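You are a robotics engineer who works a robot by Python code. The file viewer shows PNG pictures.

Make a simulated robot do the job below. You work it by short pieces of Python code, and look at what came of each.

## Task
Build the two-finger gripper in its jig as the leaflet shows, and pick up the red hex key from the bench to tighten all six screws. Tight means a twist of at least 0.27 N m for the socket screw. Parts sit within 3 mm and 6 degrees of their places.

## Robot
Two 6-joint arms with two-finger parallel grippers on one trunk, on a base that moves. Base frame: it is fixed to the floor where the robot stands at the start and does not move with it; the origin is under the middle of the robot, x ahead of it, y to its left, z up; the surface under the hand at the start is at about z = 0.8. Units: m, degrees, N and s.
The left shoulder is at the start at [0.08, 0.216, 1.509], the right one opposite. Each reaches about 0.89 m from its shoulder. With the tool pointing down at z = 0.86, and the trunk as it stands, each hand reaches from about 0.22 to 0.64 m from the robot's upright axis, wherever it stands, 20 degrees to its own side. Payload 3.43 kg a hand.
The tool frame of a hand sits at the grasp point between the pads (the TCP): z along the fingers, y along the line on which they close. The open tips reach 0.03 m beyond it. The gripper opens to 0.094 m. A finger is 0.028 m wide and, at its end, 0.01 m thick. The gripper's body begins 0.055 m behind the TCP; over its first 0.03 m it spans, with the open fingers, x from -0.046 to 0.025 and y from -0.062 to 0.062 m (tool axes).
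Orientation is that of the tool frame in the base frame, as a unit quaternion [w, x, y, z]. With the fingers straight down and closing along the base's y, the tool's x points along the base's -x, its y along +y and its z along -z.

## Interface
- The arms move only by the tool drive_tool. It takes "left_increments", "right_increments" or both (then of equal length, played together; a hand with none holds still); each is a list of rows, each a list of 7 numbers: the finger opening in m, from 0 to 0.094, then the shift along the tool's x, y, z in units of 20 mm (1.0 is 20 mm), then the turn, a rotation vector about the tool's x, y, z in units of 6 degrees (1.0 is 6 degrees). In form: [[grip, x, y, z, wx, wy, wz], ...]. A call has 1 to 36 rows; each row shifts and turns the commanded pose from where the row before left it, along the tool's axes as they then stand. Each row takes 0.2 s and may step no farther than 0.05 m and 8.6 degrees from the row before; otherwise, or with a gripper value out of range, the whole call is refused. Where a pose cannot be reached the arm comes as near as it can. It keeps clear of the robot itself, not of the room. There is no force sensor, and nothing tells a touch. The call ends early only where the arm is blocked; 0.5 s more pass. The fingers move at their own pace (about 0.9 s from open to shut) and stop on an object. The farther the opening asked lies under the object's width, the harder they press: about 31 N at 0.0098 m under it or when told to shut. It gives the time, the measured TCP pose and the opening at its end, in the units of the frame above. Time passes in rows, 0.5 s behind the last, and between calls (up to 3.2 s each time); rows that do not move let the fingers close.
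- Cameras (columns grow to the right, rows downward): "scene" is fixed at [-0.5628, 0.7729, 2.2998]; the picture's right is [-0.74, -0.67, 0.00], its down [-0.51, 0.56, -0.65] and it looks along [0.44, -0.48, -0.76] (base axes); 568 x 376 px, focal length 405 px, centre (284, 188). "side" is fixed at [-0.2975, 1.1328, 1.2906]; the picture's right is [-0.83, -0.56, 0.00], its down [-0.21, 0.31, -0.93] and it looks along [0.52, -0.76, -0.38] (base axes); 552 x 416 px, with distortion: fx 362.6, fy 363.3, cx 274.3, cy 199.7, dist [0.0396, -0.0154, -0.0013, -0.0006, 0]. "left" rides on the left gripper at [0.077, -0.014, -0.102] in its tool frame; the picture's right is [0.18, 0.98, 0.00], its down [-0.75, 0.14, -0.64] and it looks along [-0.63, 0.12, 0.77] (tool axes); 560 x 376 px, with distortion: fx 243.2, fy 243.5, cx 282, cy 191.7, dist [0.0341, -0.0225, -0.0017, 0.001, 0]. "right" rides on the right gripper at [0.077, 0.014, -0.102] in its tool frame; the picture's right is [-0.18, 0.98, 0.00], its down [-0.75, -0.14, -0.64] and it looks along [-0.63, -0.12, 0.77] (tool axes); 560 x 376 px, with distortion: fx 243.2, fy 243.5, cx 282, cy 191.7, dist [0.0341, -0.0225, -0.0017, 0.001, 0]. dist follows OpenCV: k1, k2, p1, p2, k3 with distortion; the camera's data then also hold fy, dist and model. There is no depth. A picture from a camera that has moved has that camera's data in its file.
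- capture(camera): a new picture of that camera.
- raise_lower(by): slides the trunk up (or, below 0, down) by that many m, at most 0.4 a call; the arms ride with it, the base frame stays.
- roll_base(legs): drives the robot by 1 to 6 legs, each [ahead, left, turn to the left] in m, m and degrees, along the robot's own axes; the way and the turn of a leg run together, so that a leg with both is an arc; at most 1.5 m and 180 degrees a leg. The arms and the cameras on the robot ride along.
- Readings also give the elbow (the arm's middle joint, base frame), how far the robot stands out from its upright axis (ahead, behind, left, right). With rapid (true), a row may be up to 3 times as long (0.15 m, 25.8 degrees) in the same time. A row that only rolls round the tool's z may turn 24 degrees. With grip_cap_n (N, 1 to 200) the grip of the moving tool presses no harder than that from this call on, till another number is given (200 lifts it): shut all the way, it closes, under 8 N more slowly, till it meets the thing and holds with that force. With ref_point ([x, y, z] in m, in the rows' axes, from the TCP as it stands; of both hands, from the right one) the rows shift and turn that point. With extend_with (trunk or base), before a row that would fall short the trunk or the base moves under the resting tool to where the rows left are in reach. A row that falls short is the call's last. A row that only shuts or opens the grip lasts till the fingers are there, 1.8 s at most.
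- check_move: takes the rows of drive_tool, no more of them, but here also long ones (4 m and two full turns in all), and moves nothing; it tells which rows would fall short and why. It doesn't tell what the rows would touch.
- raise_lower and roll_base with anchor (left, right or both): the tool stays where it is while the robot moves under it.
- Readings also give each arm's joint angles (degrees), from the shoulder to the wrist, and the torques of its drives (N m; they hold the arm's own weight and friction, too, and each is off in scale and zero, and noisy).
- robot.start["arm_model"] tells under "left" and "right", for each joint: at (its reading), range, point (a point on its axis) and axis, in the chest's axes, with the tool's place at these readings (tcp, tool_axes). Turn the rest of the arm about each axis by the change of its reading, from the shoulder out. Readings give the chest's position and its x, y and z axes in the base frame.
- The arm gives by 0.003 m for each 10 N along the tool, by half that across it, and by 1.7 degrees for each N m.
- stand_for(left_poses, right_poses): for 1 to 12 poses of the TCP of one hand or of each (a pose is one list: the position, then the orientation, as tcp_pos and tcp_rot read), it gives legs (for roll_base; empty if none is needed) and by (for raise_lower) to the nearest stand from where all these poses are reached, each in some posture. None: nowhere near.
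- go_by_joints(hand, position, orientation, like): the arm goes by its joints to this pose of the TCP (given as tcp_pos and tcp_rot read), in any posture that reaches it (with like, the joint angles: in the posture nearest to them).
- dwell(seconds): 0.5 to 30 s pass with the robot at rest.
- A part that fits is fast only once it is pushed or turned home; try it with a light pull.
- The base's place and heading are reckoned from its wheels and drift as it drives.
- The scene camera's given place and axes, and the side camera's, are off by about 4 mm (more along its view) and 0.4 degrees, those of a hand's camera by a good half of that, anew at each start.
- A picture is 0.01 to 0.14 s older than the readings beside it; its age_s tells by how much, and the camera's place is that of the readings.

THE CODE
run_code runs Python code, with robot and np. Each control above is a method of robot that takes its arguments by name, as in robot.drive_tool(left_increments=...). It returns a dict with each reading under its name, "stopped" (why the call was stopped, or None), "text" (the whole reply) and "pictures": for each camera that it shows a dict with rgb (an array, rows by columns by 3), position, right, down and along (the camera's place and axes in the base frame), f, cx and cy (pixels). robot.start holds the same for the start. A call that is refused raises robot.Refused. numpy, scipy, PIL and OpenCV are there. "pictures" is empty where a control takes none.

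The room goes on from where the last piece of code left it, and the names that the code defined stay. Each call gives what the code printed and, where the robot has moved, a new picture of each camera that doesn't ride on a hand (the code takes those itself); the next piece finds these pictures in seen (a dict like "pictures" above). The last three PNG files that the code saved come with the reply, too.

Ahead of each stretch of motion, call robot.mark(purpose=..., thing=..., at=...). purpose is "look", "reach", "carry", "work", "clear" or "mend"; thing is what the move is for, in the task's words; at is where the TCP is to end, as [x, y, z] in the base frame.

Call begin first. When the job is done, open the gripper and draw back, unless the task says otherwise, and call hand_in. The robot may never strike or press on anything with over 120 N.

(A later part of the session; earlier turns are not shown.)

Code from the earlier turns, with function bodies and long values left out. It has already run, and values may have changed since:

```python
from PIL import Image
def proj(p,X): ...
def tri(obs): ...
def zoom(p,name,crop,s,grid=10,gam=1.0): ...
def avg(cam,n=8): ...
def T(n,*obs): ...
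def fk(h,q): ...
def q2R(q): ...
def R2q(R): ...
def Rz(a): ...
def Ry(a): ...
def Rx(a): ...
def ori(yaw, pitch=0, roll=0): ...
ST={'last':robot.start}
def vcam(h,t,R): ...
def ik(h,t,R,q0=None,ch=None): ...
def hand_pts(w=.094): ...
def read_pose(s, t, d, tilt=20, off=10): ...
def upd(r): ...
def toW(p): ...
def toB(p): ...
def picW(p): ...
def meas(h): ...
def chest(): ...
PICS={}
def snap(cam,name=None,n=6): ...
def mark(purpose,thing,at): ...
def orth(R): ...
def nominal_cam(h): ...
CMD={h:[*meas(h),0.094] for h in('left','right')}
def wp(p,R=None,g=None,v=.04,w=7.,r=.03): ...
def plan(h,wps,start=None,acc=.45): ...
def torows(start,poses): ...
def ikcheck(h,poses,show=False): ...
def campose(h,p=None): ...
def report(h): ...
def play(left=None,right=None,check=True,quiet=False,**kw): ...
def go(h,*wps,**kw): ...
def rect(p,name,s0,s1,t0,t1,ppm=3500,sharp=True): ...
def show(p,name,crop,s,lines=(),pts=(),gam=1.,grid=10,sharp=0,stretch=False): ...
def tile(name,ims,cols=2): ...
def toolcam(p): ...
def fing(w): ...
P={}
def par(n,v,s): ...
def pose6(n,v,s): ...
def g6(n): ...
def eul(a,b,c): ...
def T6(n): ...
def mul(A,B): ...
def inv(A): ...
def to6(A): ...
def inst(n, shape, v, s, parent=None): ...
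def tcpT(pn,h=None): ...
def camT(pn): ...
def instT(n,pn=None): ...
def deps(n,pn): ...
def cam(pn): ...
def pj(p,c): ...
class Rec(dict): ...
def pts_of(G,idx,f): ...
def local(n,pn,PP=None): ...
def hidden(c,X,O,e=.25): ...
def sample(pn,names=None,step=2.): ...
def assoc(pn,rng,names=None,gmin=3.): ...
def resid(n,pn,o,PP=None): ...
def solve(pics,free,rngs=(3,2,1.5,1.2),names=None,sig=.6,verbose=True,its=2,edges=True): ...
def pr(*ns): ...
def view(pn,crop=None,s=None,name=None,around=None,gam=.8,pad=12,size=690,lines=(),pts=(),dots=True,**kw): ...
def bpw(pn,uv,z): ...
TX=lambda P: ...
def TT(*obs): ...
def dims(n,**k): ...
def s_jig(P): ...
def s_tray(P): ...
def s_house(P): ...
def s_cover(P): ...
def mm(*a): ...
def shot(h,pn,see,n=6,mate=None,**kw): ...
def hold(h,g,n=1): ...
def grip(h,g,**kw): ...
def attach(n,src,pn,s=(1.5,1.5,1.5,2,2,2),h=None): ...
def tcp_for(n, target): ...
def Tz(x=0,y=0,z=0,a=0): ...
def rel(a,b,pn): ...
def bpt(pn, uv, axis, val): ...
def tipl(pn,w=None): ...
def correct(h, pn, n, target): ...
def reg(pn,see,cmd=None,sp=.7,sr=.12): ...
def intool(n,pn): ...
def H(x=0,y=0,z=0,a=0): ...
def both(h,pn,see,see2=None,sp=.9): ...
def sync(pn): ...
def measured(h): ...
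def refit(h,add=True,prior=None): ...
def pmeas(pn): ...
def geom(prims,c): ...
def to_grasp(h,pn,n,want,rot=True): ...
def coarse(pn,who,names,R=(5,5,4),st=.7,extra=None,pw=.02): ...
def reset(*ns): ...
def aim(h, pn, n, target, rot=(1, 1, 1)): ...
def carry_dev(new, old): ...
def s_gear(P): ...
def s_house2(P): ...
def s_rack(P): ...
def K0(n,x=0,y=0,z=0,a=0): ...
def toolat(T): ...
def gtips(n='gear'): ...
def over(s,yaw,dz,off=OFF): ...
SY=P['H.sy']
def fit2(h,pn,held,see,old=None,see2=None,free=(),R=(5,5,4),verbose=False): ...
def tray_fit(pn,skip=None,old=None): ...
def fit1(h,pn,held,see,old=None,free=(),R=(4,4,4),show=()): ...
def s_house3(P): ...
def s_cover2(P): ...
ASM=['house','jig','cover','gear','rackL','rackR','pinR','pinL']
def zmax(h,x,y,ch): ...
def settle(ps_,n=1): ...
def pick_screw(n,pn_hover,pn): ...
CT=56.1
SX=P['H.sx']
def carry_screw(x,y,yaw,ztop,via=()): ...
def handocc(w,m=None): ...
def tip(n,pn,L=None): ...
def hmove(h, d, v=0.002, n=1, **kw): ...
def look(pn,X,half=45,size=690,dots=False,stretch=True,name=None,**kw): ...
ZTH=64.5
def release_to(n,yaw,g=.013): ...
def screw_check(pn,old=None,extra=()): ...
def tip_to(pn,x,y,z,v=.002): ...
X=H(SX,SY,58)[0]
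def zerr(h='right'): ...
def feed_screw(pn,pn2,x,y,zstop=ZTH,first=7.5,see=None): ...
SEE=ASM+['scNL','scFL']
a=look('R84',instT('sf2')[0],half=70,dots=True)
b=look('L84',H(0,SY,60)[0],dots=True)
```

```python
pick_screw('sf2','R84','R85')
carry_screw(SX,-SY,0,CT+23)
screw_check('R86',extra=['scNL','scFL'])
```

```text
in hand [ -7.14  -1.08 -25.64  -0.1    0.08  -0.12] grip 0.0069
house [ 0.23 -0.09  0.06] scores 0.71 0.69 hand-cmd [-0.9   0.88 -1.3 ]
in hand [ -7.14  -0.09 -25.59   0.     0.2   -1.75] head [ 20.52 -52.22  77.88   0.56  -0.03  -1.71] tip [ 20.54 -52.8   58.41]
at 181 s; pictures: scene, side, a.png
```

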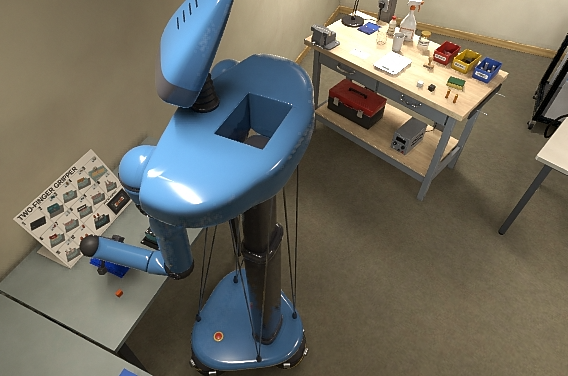

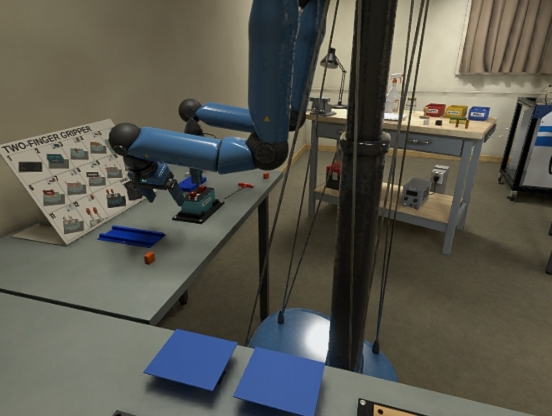

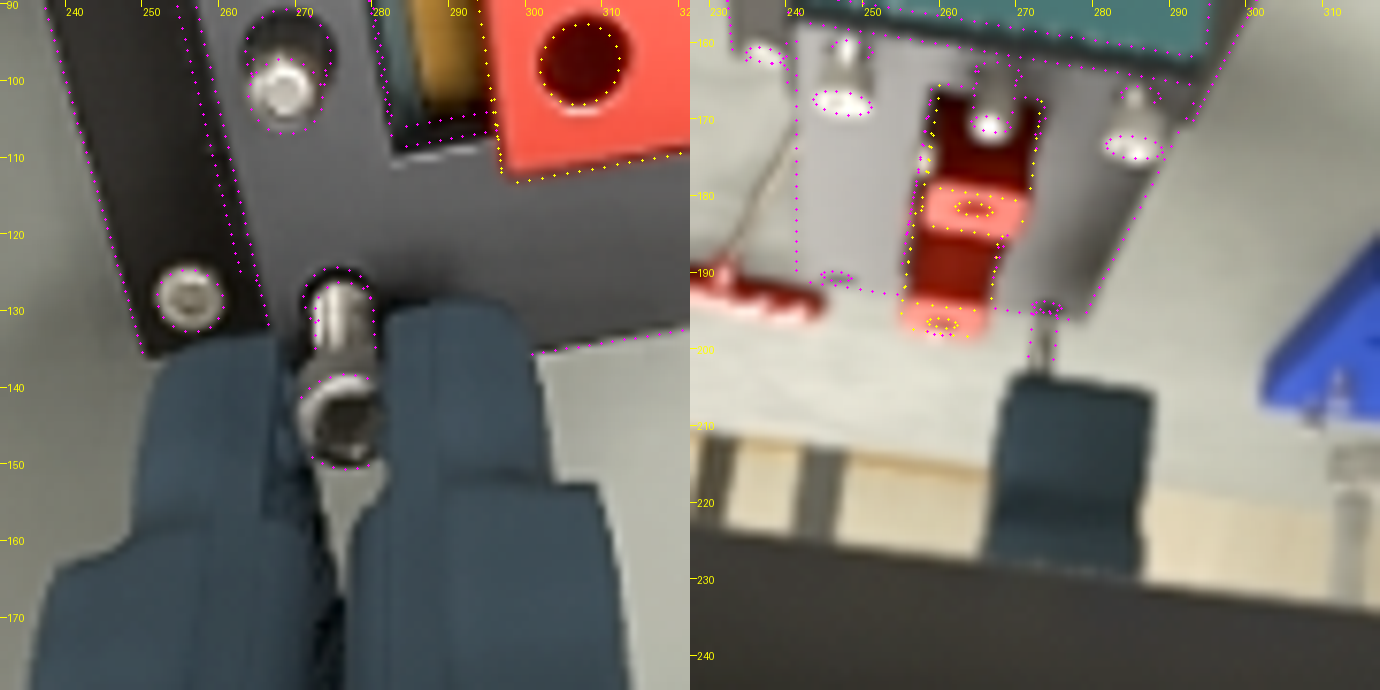

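```python
def feed_screw(pn,pn2,x,y,zstop=ZTH,zchk=49.5,zmouth=CT+.8,see=None):
    z0=zerr();t=tip('screwH',pn);hd=rel('screwH','house',pn);Rh=instT('house')[1];c=CMD['right'][0]
    d=np.array([x-t[0],y-t[1],0]);z1=min(zmouth-t[2],-.3)
    p1=c+Rh@mm(d+[0,0,z1]);p2=c+Rh@mm(d+[0,0,zchk-t[2]])
    play(right=plan('right',[wp(p1,v=.0015,r=0.0004),wp(p2,v=.003)]),quiet=True);e=zerr()-z0;print('deflection',round(e,2))
    if e<1.3:
        d2=np.array([x-hd[0],y-hd[1],0])*.6+d*.4
        play(right=plan('right',[wp(c+Rh@mm(d2+[0,0,zstop-1.5-hd[2]]),v=.003)]),quiet=True);print('deflection',round(zerr()-z0,2))
    fit2('right',pn2,['screwH'],see or SEE,old=pn);print(tip('screwH',pn2).round(2))
    X=H(x,y,zstop-4)[0];tile('a.png',[look(pn2,X,dots=True),look(pn2+'o',X,dots=True)])
feed_screw('R86','R87',SX,-SY)
```

```text
deflection -0.29
deflection 0.08
house [ 0.84 -0.36  0.4 ] scores 0.69 0.69 hand-cmd [0.25 0.32 0.53]
screwH in house [ 21.22 -53.26  64.82   0.28   0.44   0.23] in hand [ -7.08   0.12 -25.66   0.     0.6    0.02]
[ 21.08 -53.18  45.34]
at 183 s; pictures: scene, side, a.png
```

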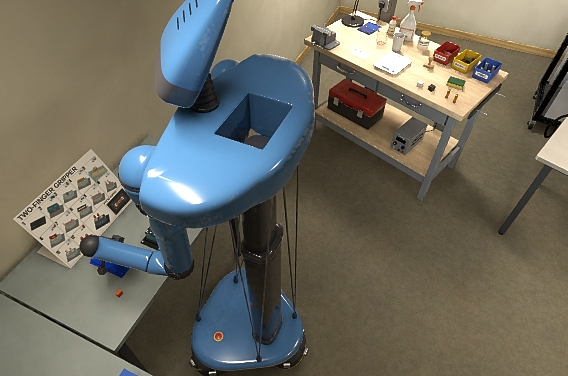

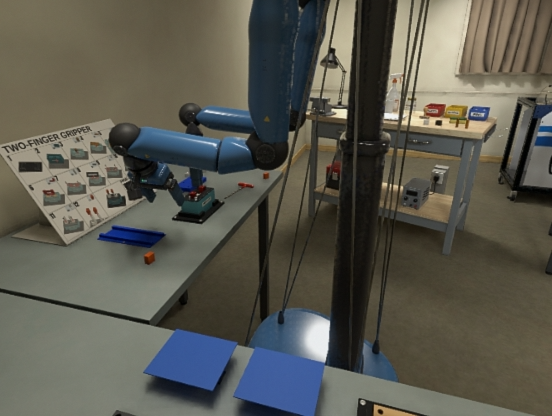

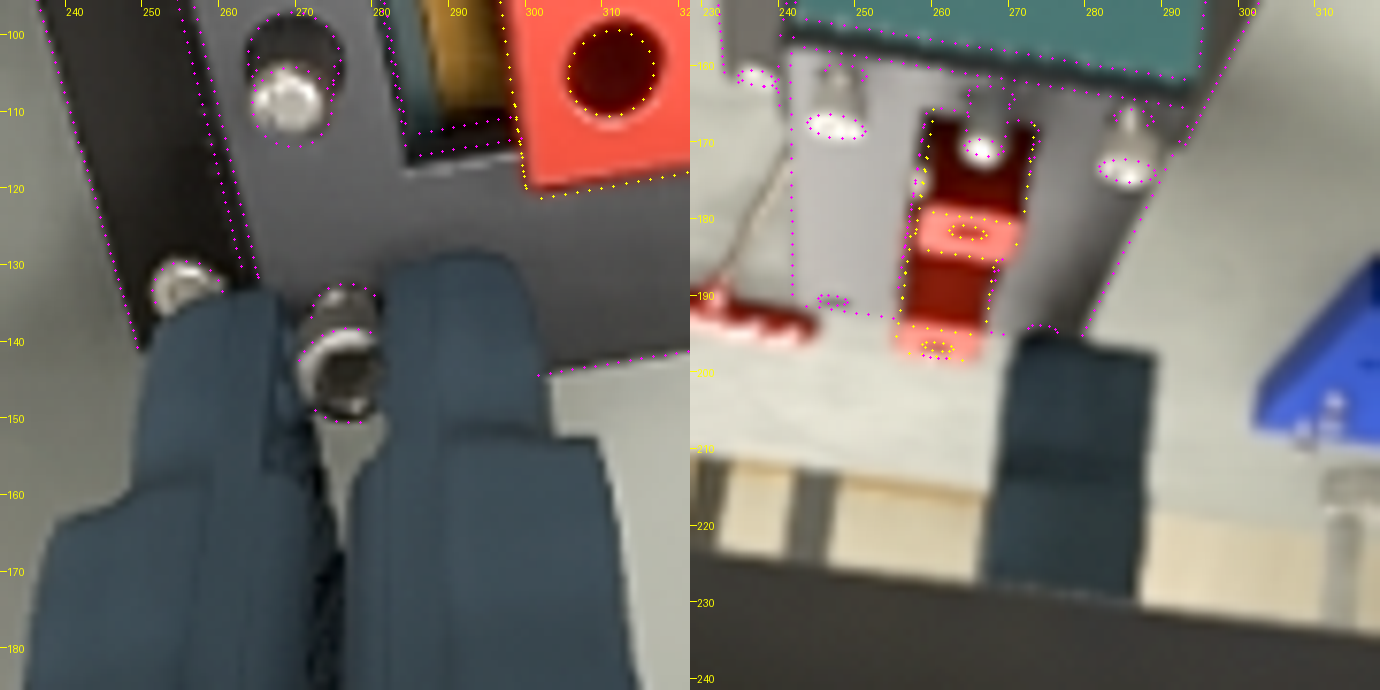

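```python
inst('scFR','screw',[SX,-SY,ZTH,0,0,0],[.3,.3,.5,0,0,0],'house');SEE=ASM+['scNL','scFL','scFR']
def let_go(thing,ease,g=.013,h='right',n=2):
    c=CMD[h][0].copy();mark('clear',thing,c+mm(0,0,25))
    play(**{h:[[c+mm(0,0,ease),CMD[h][1],g]]*n},check=False,quiet=True)
def to_screw(n,yaw):
    s=instT(n)[0];p,R=over(s,yaw,37.7);mark('reach','screw',p)
    c=CMD['right'][0];d=(p-c)*[1,1,0];d/=np.linalg.norm(d);zt=max(.93,c[2]+.03)
    w=[wp(c+mm(0,0,16),r=0.004,v=.012),wp([c[0]+d[0]*.01,c[1]+d[1]*.01,zt],r=.02),wp([p[0]-d[0]*.02,p[1]-d[1]*.02,.915],R,g=.02,r=.03),wp(p,v=.02)]
    play(right=settle(plan('right',w)));print(refit('right'))
let_go('screw',0.);to_screw('sf3',-45)
print(tray_fit('R88'));print(intool('sf3','R88').round(2))
a=look('R88',instT('sf3')[0],half=70,dots=True)
shot('left','L88',SEE);b=look('L88',H(0,0,60)[0],dots=True);tile('a.png',[a,b])
Image.fromarray(PICS['R88']['rgb']).resize((1120,752),Image.BICUBIC).save('b.png')
```

```text
right t 186.6 at [ 0.5666 -0.2674  0.8635] err mm [0.5 1.4 1.2] cam err [0.3 1.9 1. ] rot [-0.1  -0.01  0.23] grip 0.0198
[ 0.05  0.26  0.14 -0.01 -0.01  0.03]
(array([-0.7,  1.4, -0.7]), 0.76)
[ -4.34  -1.47 -38.7   44.9   -0.07   0.1 ]
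at 187 s; pictures: scene, side, a.png, b.png
```

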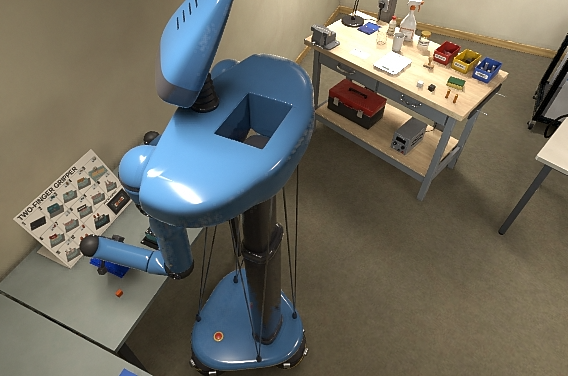

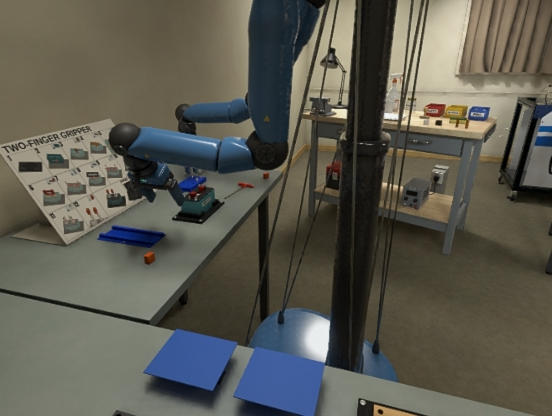

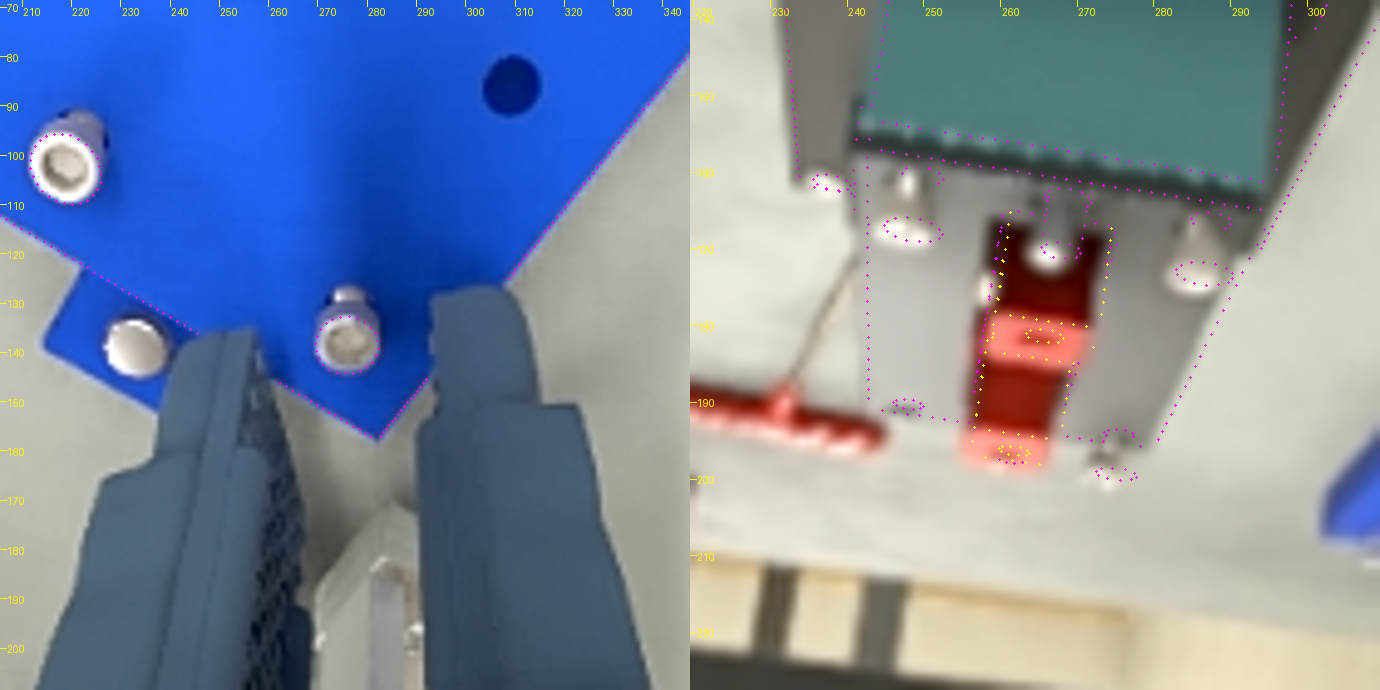

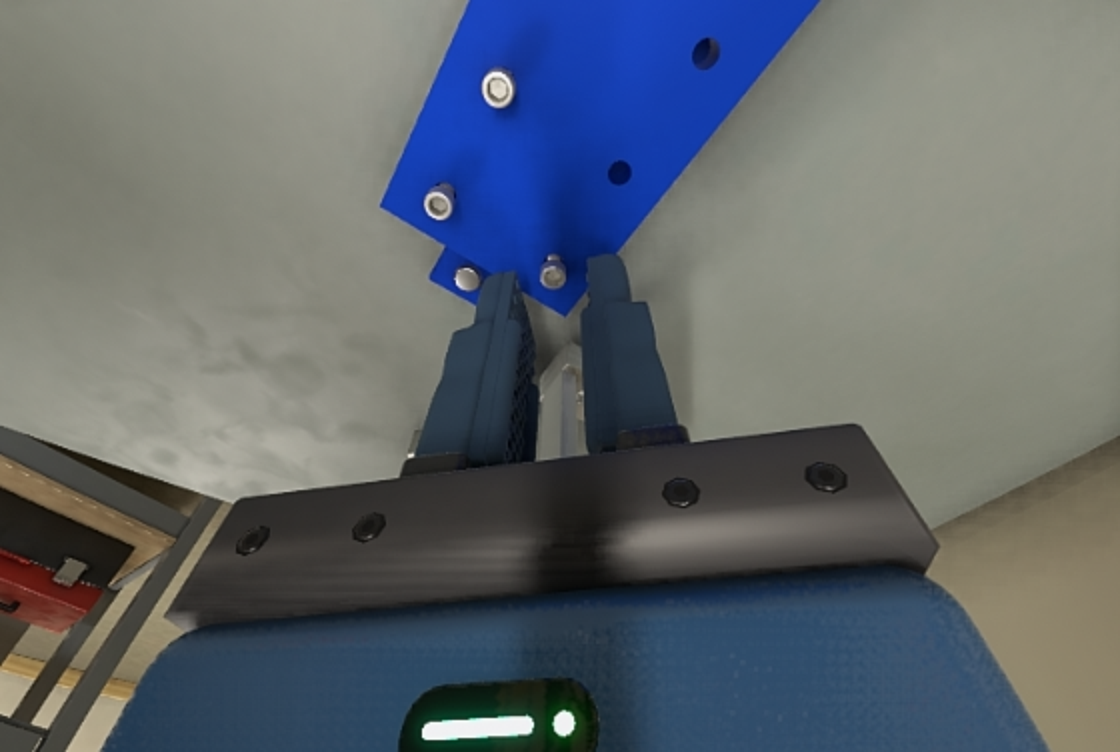

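```python
pick_screw('sf3','R88','R89')
carry_screw(-SX,-SY,-120,CT+23.5)
screw_check('R90',extra=['scNL','scFL','scFR'])
Image.fromarray(PICS['R90']['rgb']).resize((1120,752),Image.BICUBIC).save('b.png')
```

```text
in hand [ -7.47   0.06 -25.19  44.91  -0.06   0.08] grip 0.0074
house [ 0.46 -0.22  0.36] scores 0.74 0.68 hand-cmd [ 1.12  1.55 -0.69]
in hand [ -7.43   0.08 -25.13   0.     0.16   0.26] head [ -19.34  -51.79   78.91 -119.66    0.46    0.21] tip [-19.2  -51.69  59.43]
at 192 s; pictures: scene, side, a.png, b.png
```

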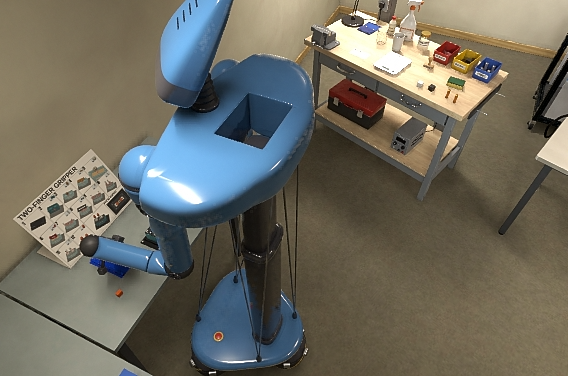

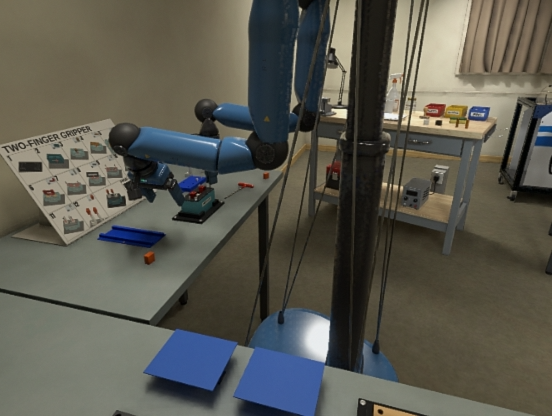

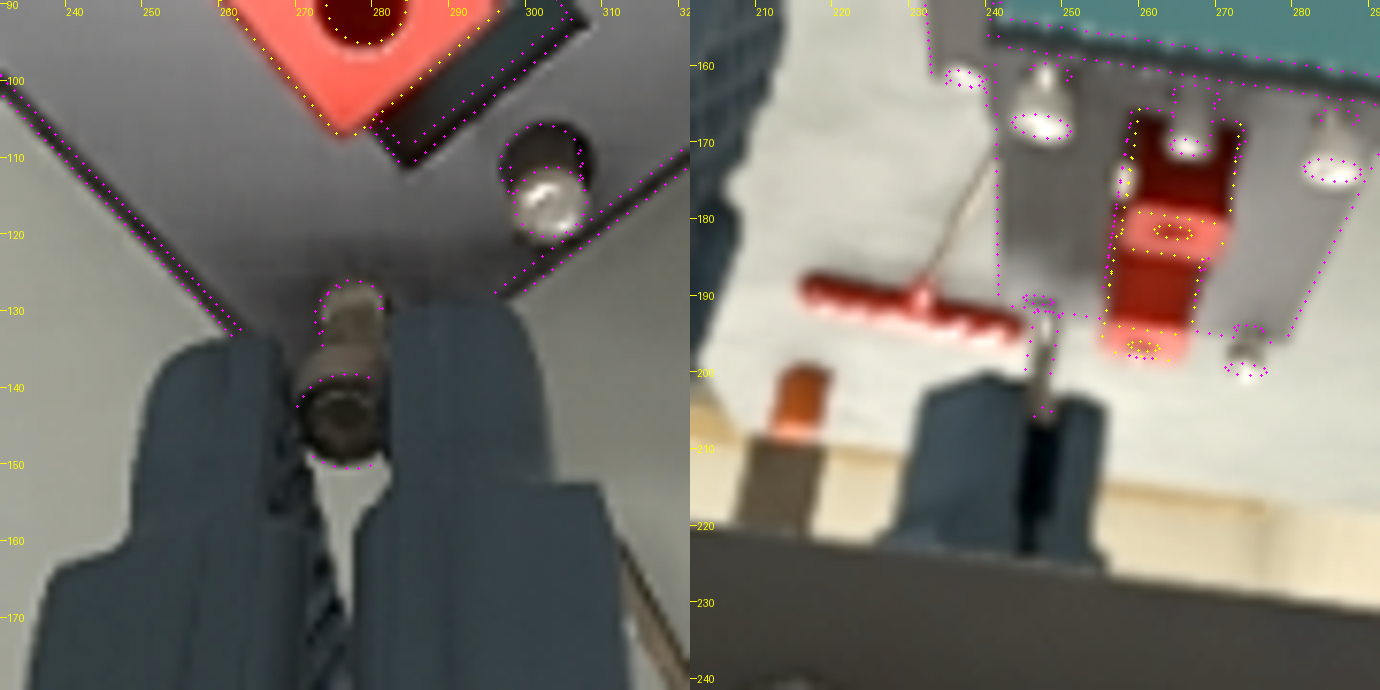

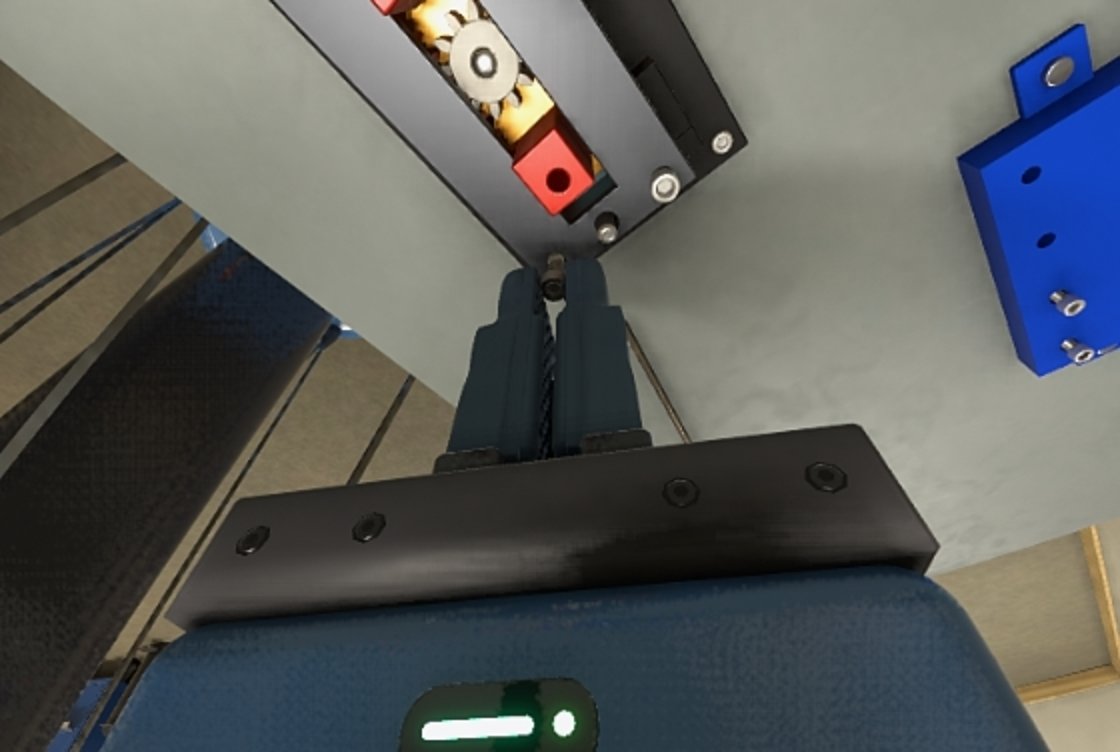

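```python
tip_to('R90',-SX,-SY,57.4,v=.003)
fit2('right','R91',['screwH'],SEE,old='R90');print(tip('screwH','R91').round(2))
X=H(-SX,-SY,58)[0];tile('a.png',[look('R91',X,dots=True),look('R91o',X,dots=True)])
```

```text
house [ 0.28 -0.22  0.44] scores 0.76 0.69 hand-cmd [ 1.23  1.98 -0.61]
screwH in house [ -21.    -52.93   77.08 -119.82    0.15   -0.09] in hand [ -7.43   0.02 -25.01   0.    -0.14   0.13]
[-21.   -52.87  57.6 ]
at 193 s; pictures: scene, side, a.png
```

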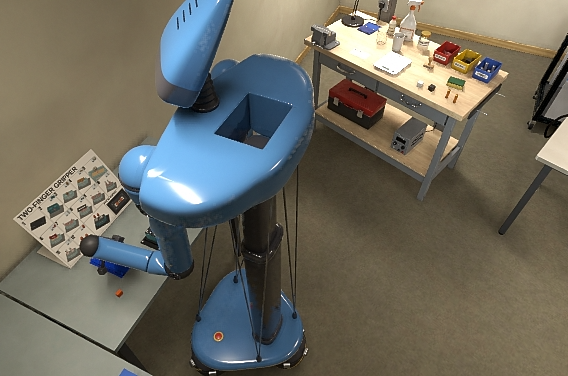

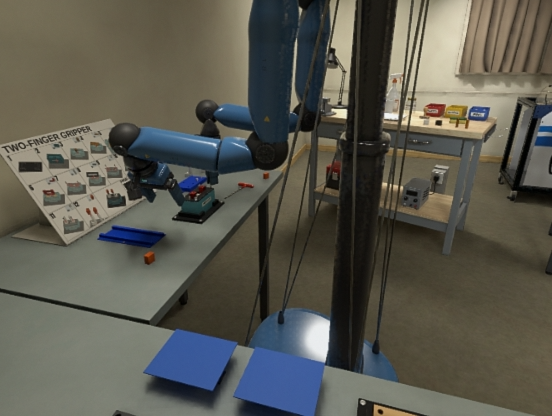

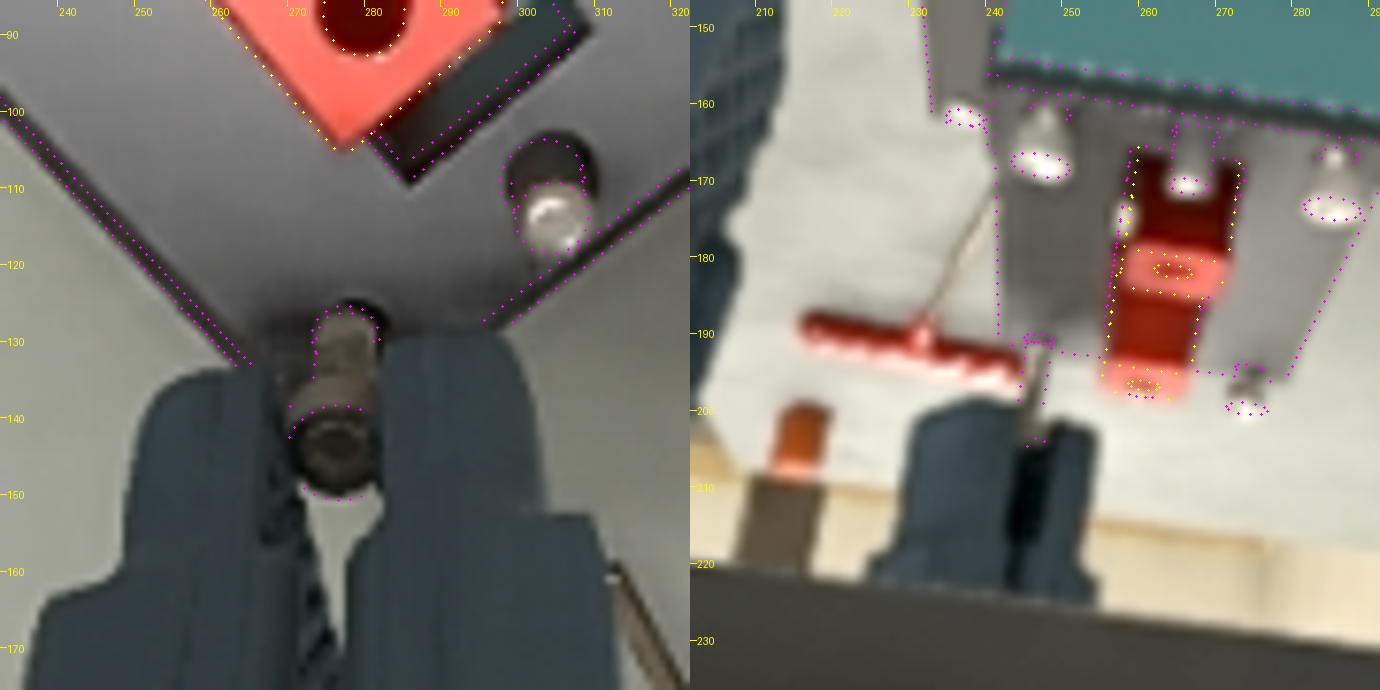

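```python
feed_screw('R91','R92',-SX+.15,-SY-.1)
```

```text
deflection 1.8
house [ 0.3  -0.08  0.48] scores 0.75 0.69 hand-cmd [ 0.72  1.28 -0.72]
screwH in house [ -21.42  -54.34   68.69 -120.      2.09   -0.57] in hand [ -7.42  -0.03 -25.19   0.     1.8   -0.38]
[-21.23 -53.62  49.22]
at 194 s; pictures: scene, side, a.png
```

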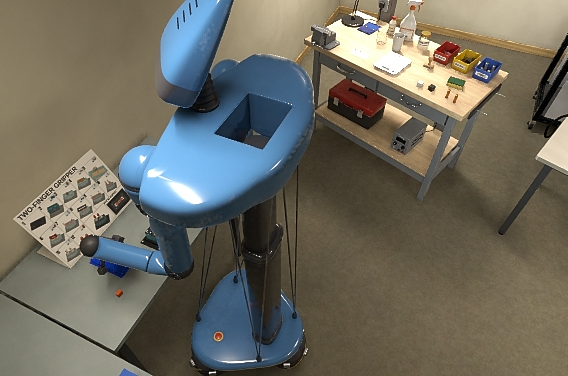

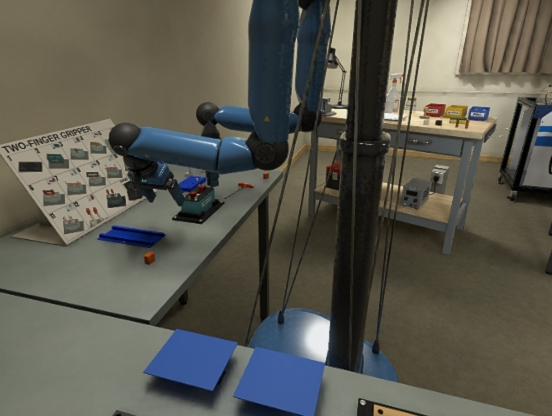

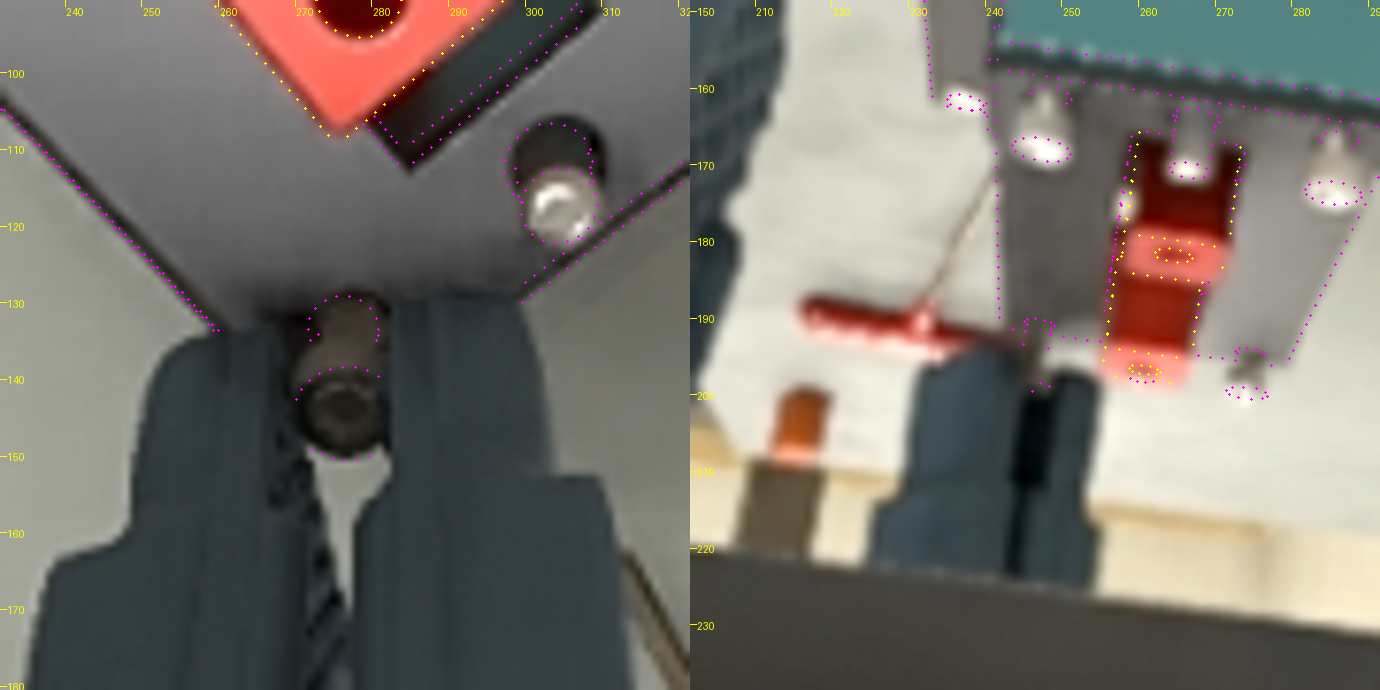

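```python
ps=['R92','R92o']
print([ (k,round(P['R92.'+k],2)) for k in 'xyz'],[ (k,round(P['R91.'+k],2)) for k in 'xyz'])
print(coarse('R92','R92',['house','jig','cover','rackR','rackL','pinR','scFR','gear'],R=(3,3,3),st=.4,pw=0))
solve(ps,ps+['house','screwH'],rngs=(2,1.5,1.2),verbose=True)
print((tcpT('R92')[0]-PICS['R92']['cmd'][0]*1e3).round(2),tip('screwH','R92').round(2),rel('screwH','house','R92').round(2))
print(ST['last']['right_joint torques'],(meas('right')[0]-CMD['right'][0])*1e3,(campose('right')[0]-CMD['right'][0])*1e3)
view('R92',crop=(130,0,400,170),name='a.png',size=1350)
```

```text
[('x', np.float64(0.92)), ('y', np.float64(1.27)), ('z', np.float64(-0.87))] [('x', np.float64(1.57)), ('y', np.float64(1.37)), ('z', np.float64(0.17))]
(array([0., 0., 0.]), 0.77)
{'R92:screwH': (13, 0.4), 'R92:house': (14, 0.64), 'R92:jig': (206, 0.17), 'R92:cover': (160, 0.31), 'R92:rackR': (83, 0.42), 'R92:pinR': (11, 0.42), 'R92:scFR': (18, 1.06), 'R92o:screwH': (4, 0.72), 'R92o:house': (54, 0.72), 'R92o:jig': (292, 0.48), 'R92o:cover': (67, 0.3), 'R92o:rackL': (13, 0.49), 'R92o:rackR': (13, 0.57), 'R92o:pinL': (11, 0.65), 'R92o:scNL': (11, 0.24), 'R92o:scFL': (10, 0.6), 'R92o:scFR': (2, 0.62)}
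R92 x=0.96(0.16) y=1.26(0.20) z=-0.86(0.19) a=-0.14(0.07) b=0.14(0.09) c=0.00(0.10)
R92o x=0.51(0.31) y=0.70(0.36) z=-0.49(0.34) a=0.08(0.08) b=-0.09(0.09) c=0.06(0.09)
house x=0.33(0.11) y=-0.08(0.15) z=0.06(0.09) a=0.49(0.09) b=-0.00(0.02) c=0.00(0.02)
screwH x=-7.42(0.24) y=-0.02(0.18) z=-25.19(0.41) b=1.80(2.08) c=-0.39(1.20)
[ 0.76  1.28 -0.71] [-21.23 -53.62  49.22] [ -21.41  -54.34   68.69 -120.01    2.09   -0.59]
[-0.22, 5.96, 0.41, 6.57, -0.26, 0.32, 0.02] [-0.4401 -0.3591  0.7447] [-0.2558  0.5879 -0.4249]
at 194 s; pictures: a.png
```

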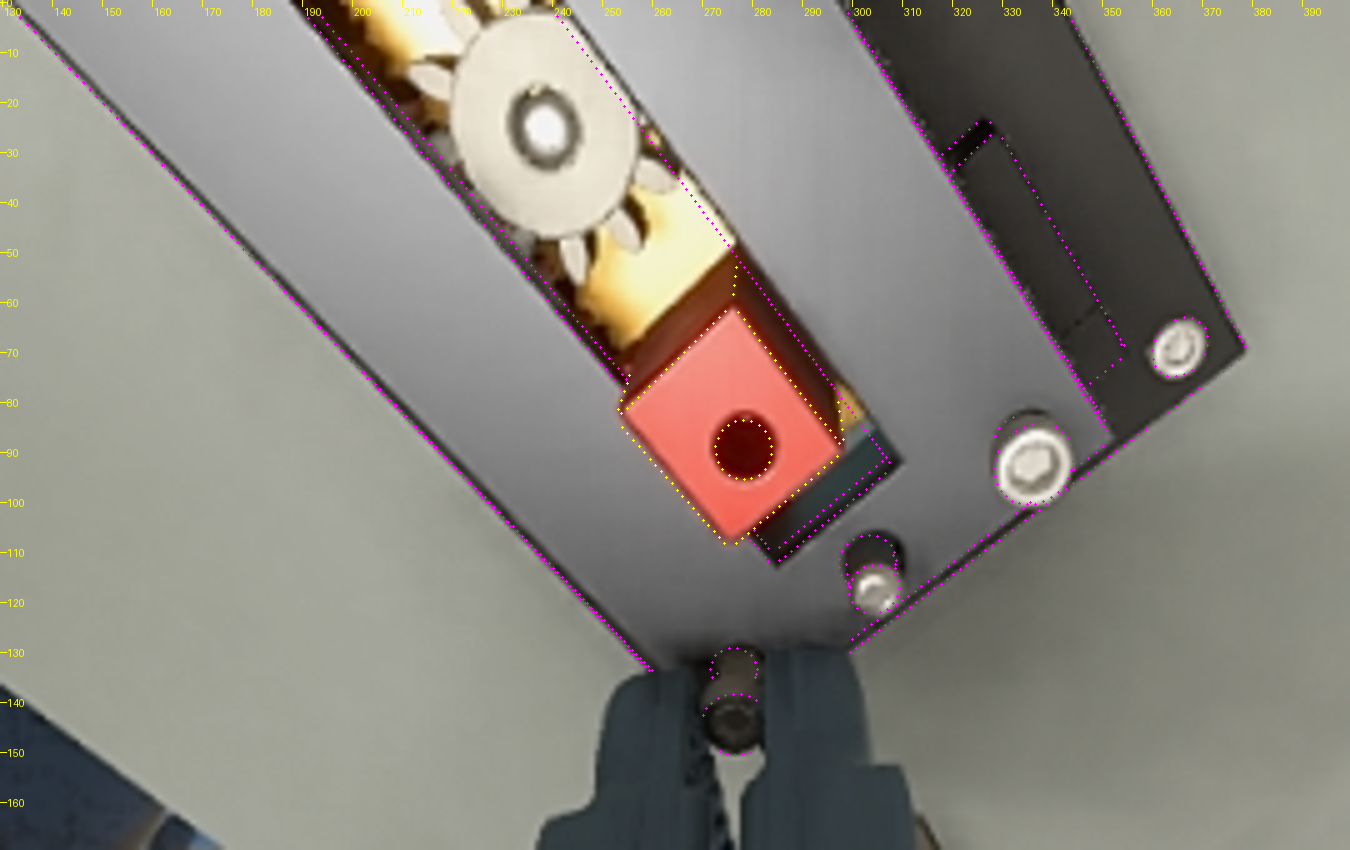

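```python
hmove('right',[.25,.6,-5.3],v=.003,n=0)
fit2('right','R93',['screwH'],SEE,old='R92');print(tip('screwH','R93').round(2))
X=H(-SX,-SY,60)[0];tile('a.png',[look('R93',X,dots=True),look('R93o',X,dots=True)])
# which stored pictures show the key?
for k,p in PICS.items():
    try:
        c=cam(k);Xk=np.array([[.328,-.262,.807],[.356,-.119,.802]]);d=(Xk-np.array(c['position']))@np.array(c['along'])
        uv=proj(c,Xk)
        if (d>0).all() and (uv[:,0]>0).all() and (uv[:,0]<560).all() and (uv[:,1]>0).all() and (uv[:,1]<230).all():print(k,uv.round().tolist(),d.round(2),end=' | ')
    except Exception as e:pass
```

```text
right t 195.0 at [ 0.3664 -0.0584  0.8966] err mm [-0.1  0.8  0.1] cam err [ 0.4 -0.8 -1.4] rot [ 0.26 -0.02  0.29] grip 0.0073
house [ 0.48 -0.23  0.51] scores 0.73 0.69 hand-cmd [1.07 0.78 0.43]
screwH in house [ -21.05  -54.14   64.52 -119.95    1.25   -0.32] in hand [ -7.38   0.02 -25.23   0.     1.02  -0.05]
[-20.93 -53.72  45.04]
L0 [[8.0, 96.0], [114.0, 102.0]] [0.34 0.36] | R0 [[341.0, 128.0], [456.0, 95.0]] [0.34 0.32] | S0 [[245.0, 185.0], [223.0, 199.0]] [1.41 1.3 ] | C0 [[207.0, 191.0], [186.0, 212.0]] [1.94 1.87] | S1 [[245.0, 185.0], [223.0, 199.0]] [1.41 1.3 ] | C1 [[207.0, 191.0], [186.0, 212.0]] [1.94 1.87] | L12 [[211.0, 149.0], [91.0, 24.0]] [0.11 0.15] | L23 [[65.0, 59.0], [107.0, 22.0]] [0.12 0.16] | L24 [[150.0, 112.0], [98.0, 22.0]] [0.11 0.15] | L25 [[198.0, 140.0], [94.0, 22.0]] [0.11 0.15] | L26 [[150.0, 112.0], [97.0, 22.0]] [0.11 0.15] | L27 [[237.0, 163.0], [92.0, 22.0]] [0.11 0.15] | L28 [[195.0, 139.0], [94.0, 24.0]] [0.11 0.15] | L34 [[227.0, 201.0], [241.0, 172.0]] [0.53 0.4 ] | R36o [[227.0, 201.0], [241.0, 172.0]] [0.53 0.4 ] | R37o [[227.0, 201.0], [241.0, 172.0]] [0.53 0.4 ] | R38o [[227.0, 201.0], [241.0, 172.0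]] [0.53 0.4 ] | R39o [[227.0, 201.0], [241.0, 172.0]] [0.53 0.4 ] | R42o [[227.0, 201.0], [241.0, 172.0]] [0.53 0.4 ] | R43o [[227.0, 201.0], [241.0, 172.0]] [0.53 0.4 ] | R44o [[227.0, 201.0], [241.0, 172.0]] [0.53 0.4 ] | R45o [[227.0, 201.0], [242.0, 172.0]] [0.53 0.4 ] | R46o [[227.0, 201.0], [242.0, 172.0]] [0.53 0.4 ] | R47o [[227.0, 201.0], [241.0, 172.0]] [0.53 0.4 ] | R48o [[227.0, 201.0], [242.0, 172.0]] [0.53 0.4 ] | R49o [[227.0, 201.0], [241.0, 172.0]] [0.53 0.4 ] | R50o [[227.0, 201.0], [242.0, 172.0]] [0.53 0.4 ] | R51o [[227.0, 201.0], [241.0, 172.0]] [0.53 0.4 ] | R52o [[227.0, 201.0], [241.0, 172.0]] [0.53 0.4 ] | R53o [[229.0, 201.0], [243.0, 172.0]] [0.53 0.4 ] | R54o [[227.0, 201.0], [241.0, 172.0]] [0.53 0.4 ] | R55o [[227.0, 201.0], [241.0, 172.0]] [0.53 0.4 ] | L71 [[228.0, 200.0], [241.0, 172.0]] [0.55 0.42] | R74o [[230.0, 192.0], [243.0, 169.0]] [0.58 0.45] | R75o [[230.0, 192.0], [243.0, 169.0]] [0.58 0.45] | R76o [[230.0, 193.0], [243.0, 169.0]] [0.58 0.45] | R77o [[230.0, 193.0], [243.0, 169.0]] [0.58 0.45] | R78o [[230.0, 193.0], [243.0, 169.0]] [0.58 0.45] | L79 [[231.0, 192.0], [243.0, 169.0]] [0.58 0.45] | R81o [[230.0, 193.0], [243.0, 169.0]] [0.58 0.45] | R82o [[230.0, 193.0], [243.0, 169.0]] [0.58 0.45] | R83o [[230.0, 193.0], [243.0, 169.0]] [0.58 0.45] | L84 [[231.0, 192.0], [244.0, 169.0]] [0.58 0.45] | R86o [[230.0, 193.0], [243.0, 169.0]] [0.58 0.45] | R87o [[230.0, 193.0], [243.0, 169.0]] [0.58 0.45] | L88 [[231.0, 192.0], [244.0, 169.0]] [0.58 0.45] | R90o [[230.0, 193.0], [243.0, 169.0]] [0.58 0.45] | R91o [[231.0, 193.0], [243.0, 169.0]] [0.58 0.45] | R92o [[231.0, 193.0], [243.0, 169.0]] [0.58 0.45] | R93o [[230.0, 193.0], [243.0, 169.0]] [0.58 0.45] |
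at 195 s; pictures: scene, side, a.png
```

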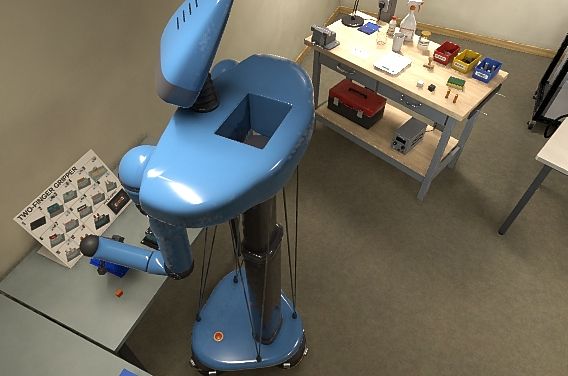

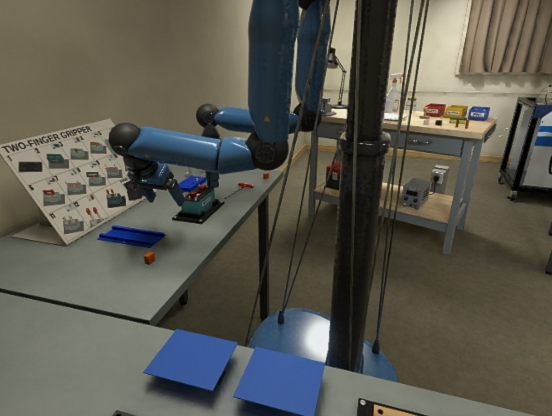

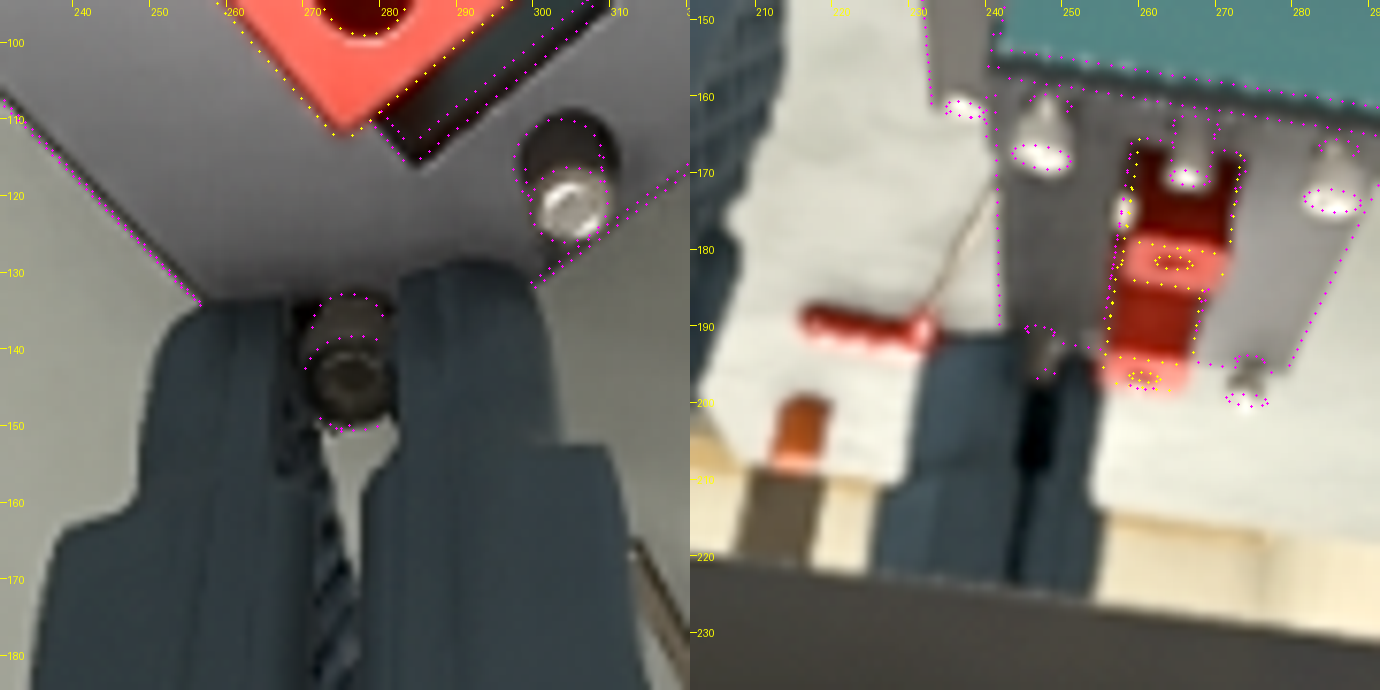

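```python
inst('scNR','screw',[-SX,-SY,ZTH,0,0,0],[.3,.3,.5,0,0,0],'house');SEE=ASM+['scNL','scFL','scFR','scNR']
view('R0',crop=(315,80,470,175),name='a.png',size=1380,dots=False)
ims=[Image.fromarray(PICS[k]['rgb']) for k in ['L12','L23','L25','L27']]
tile('b.png',ims)
view('L23',crop=(0,0,200,130),name='c.png',size=1380,dots=False)
```

```text
at 195 s; pictures: a.png, b.png, c.png
```

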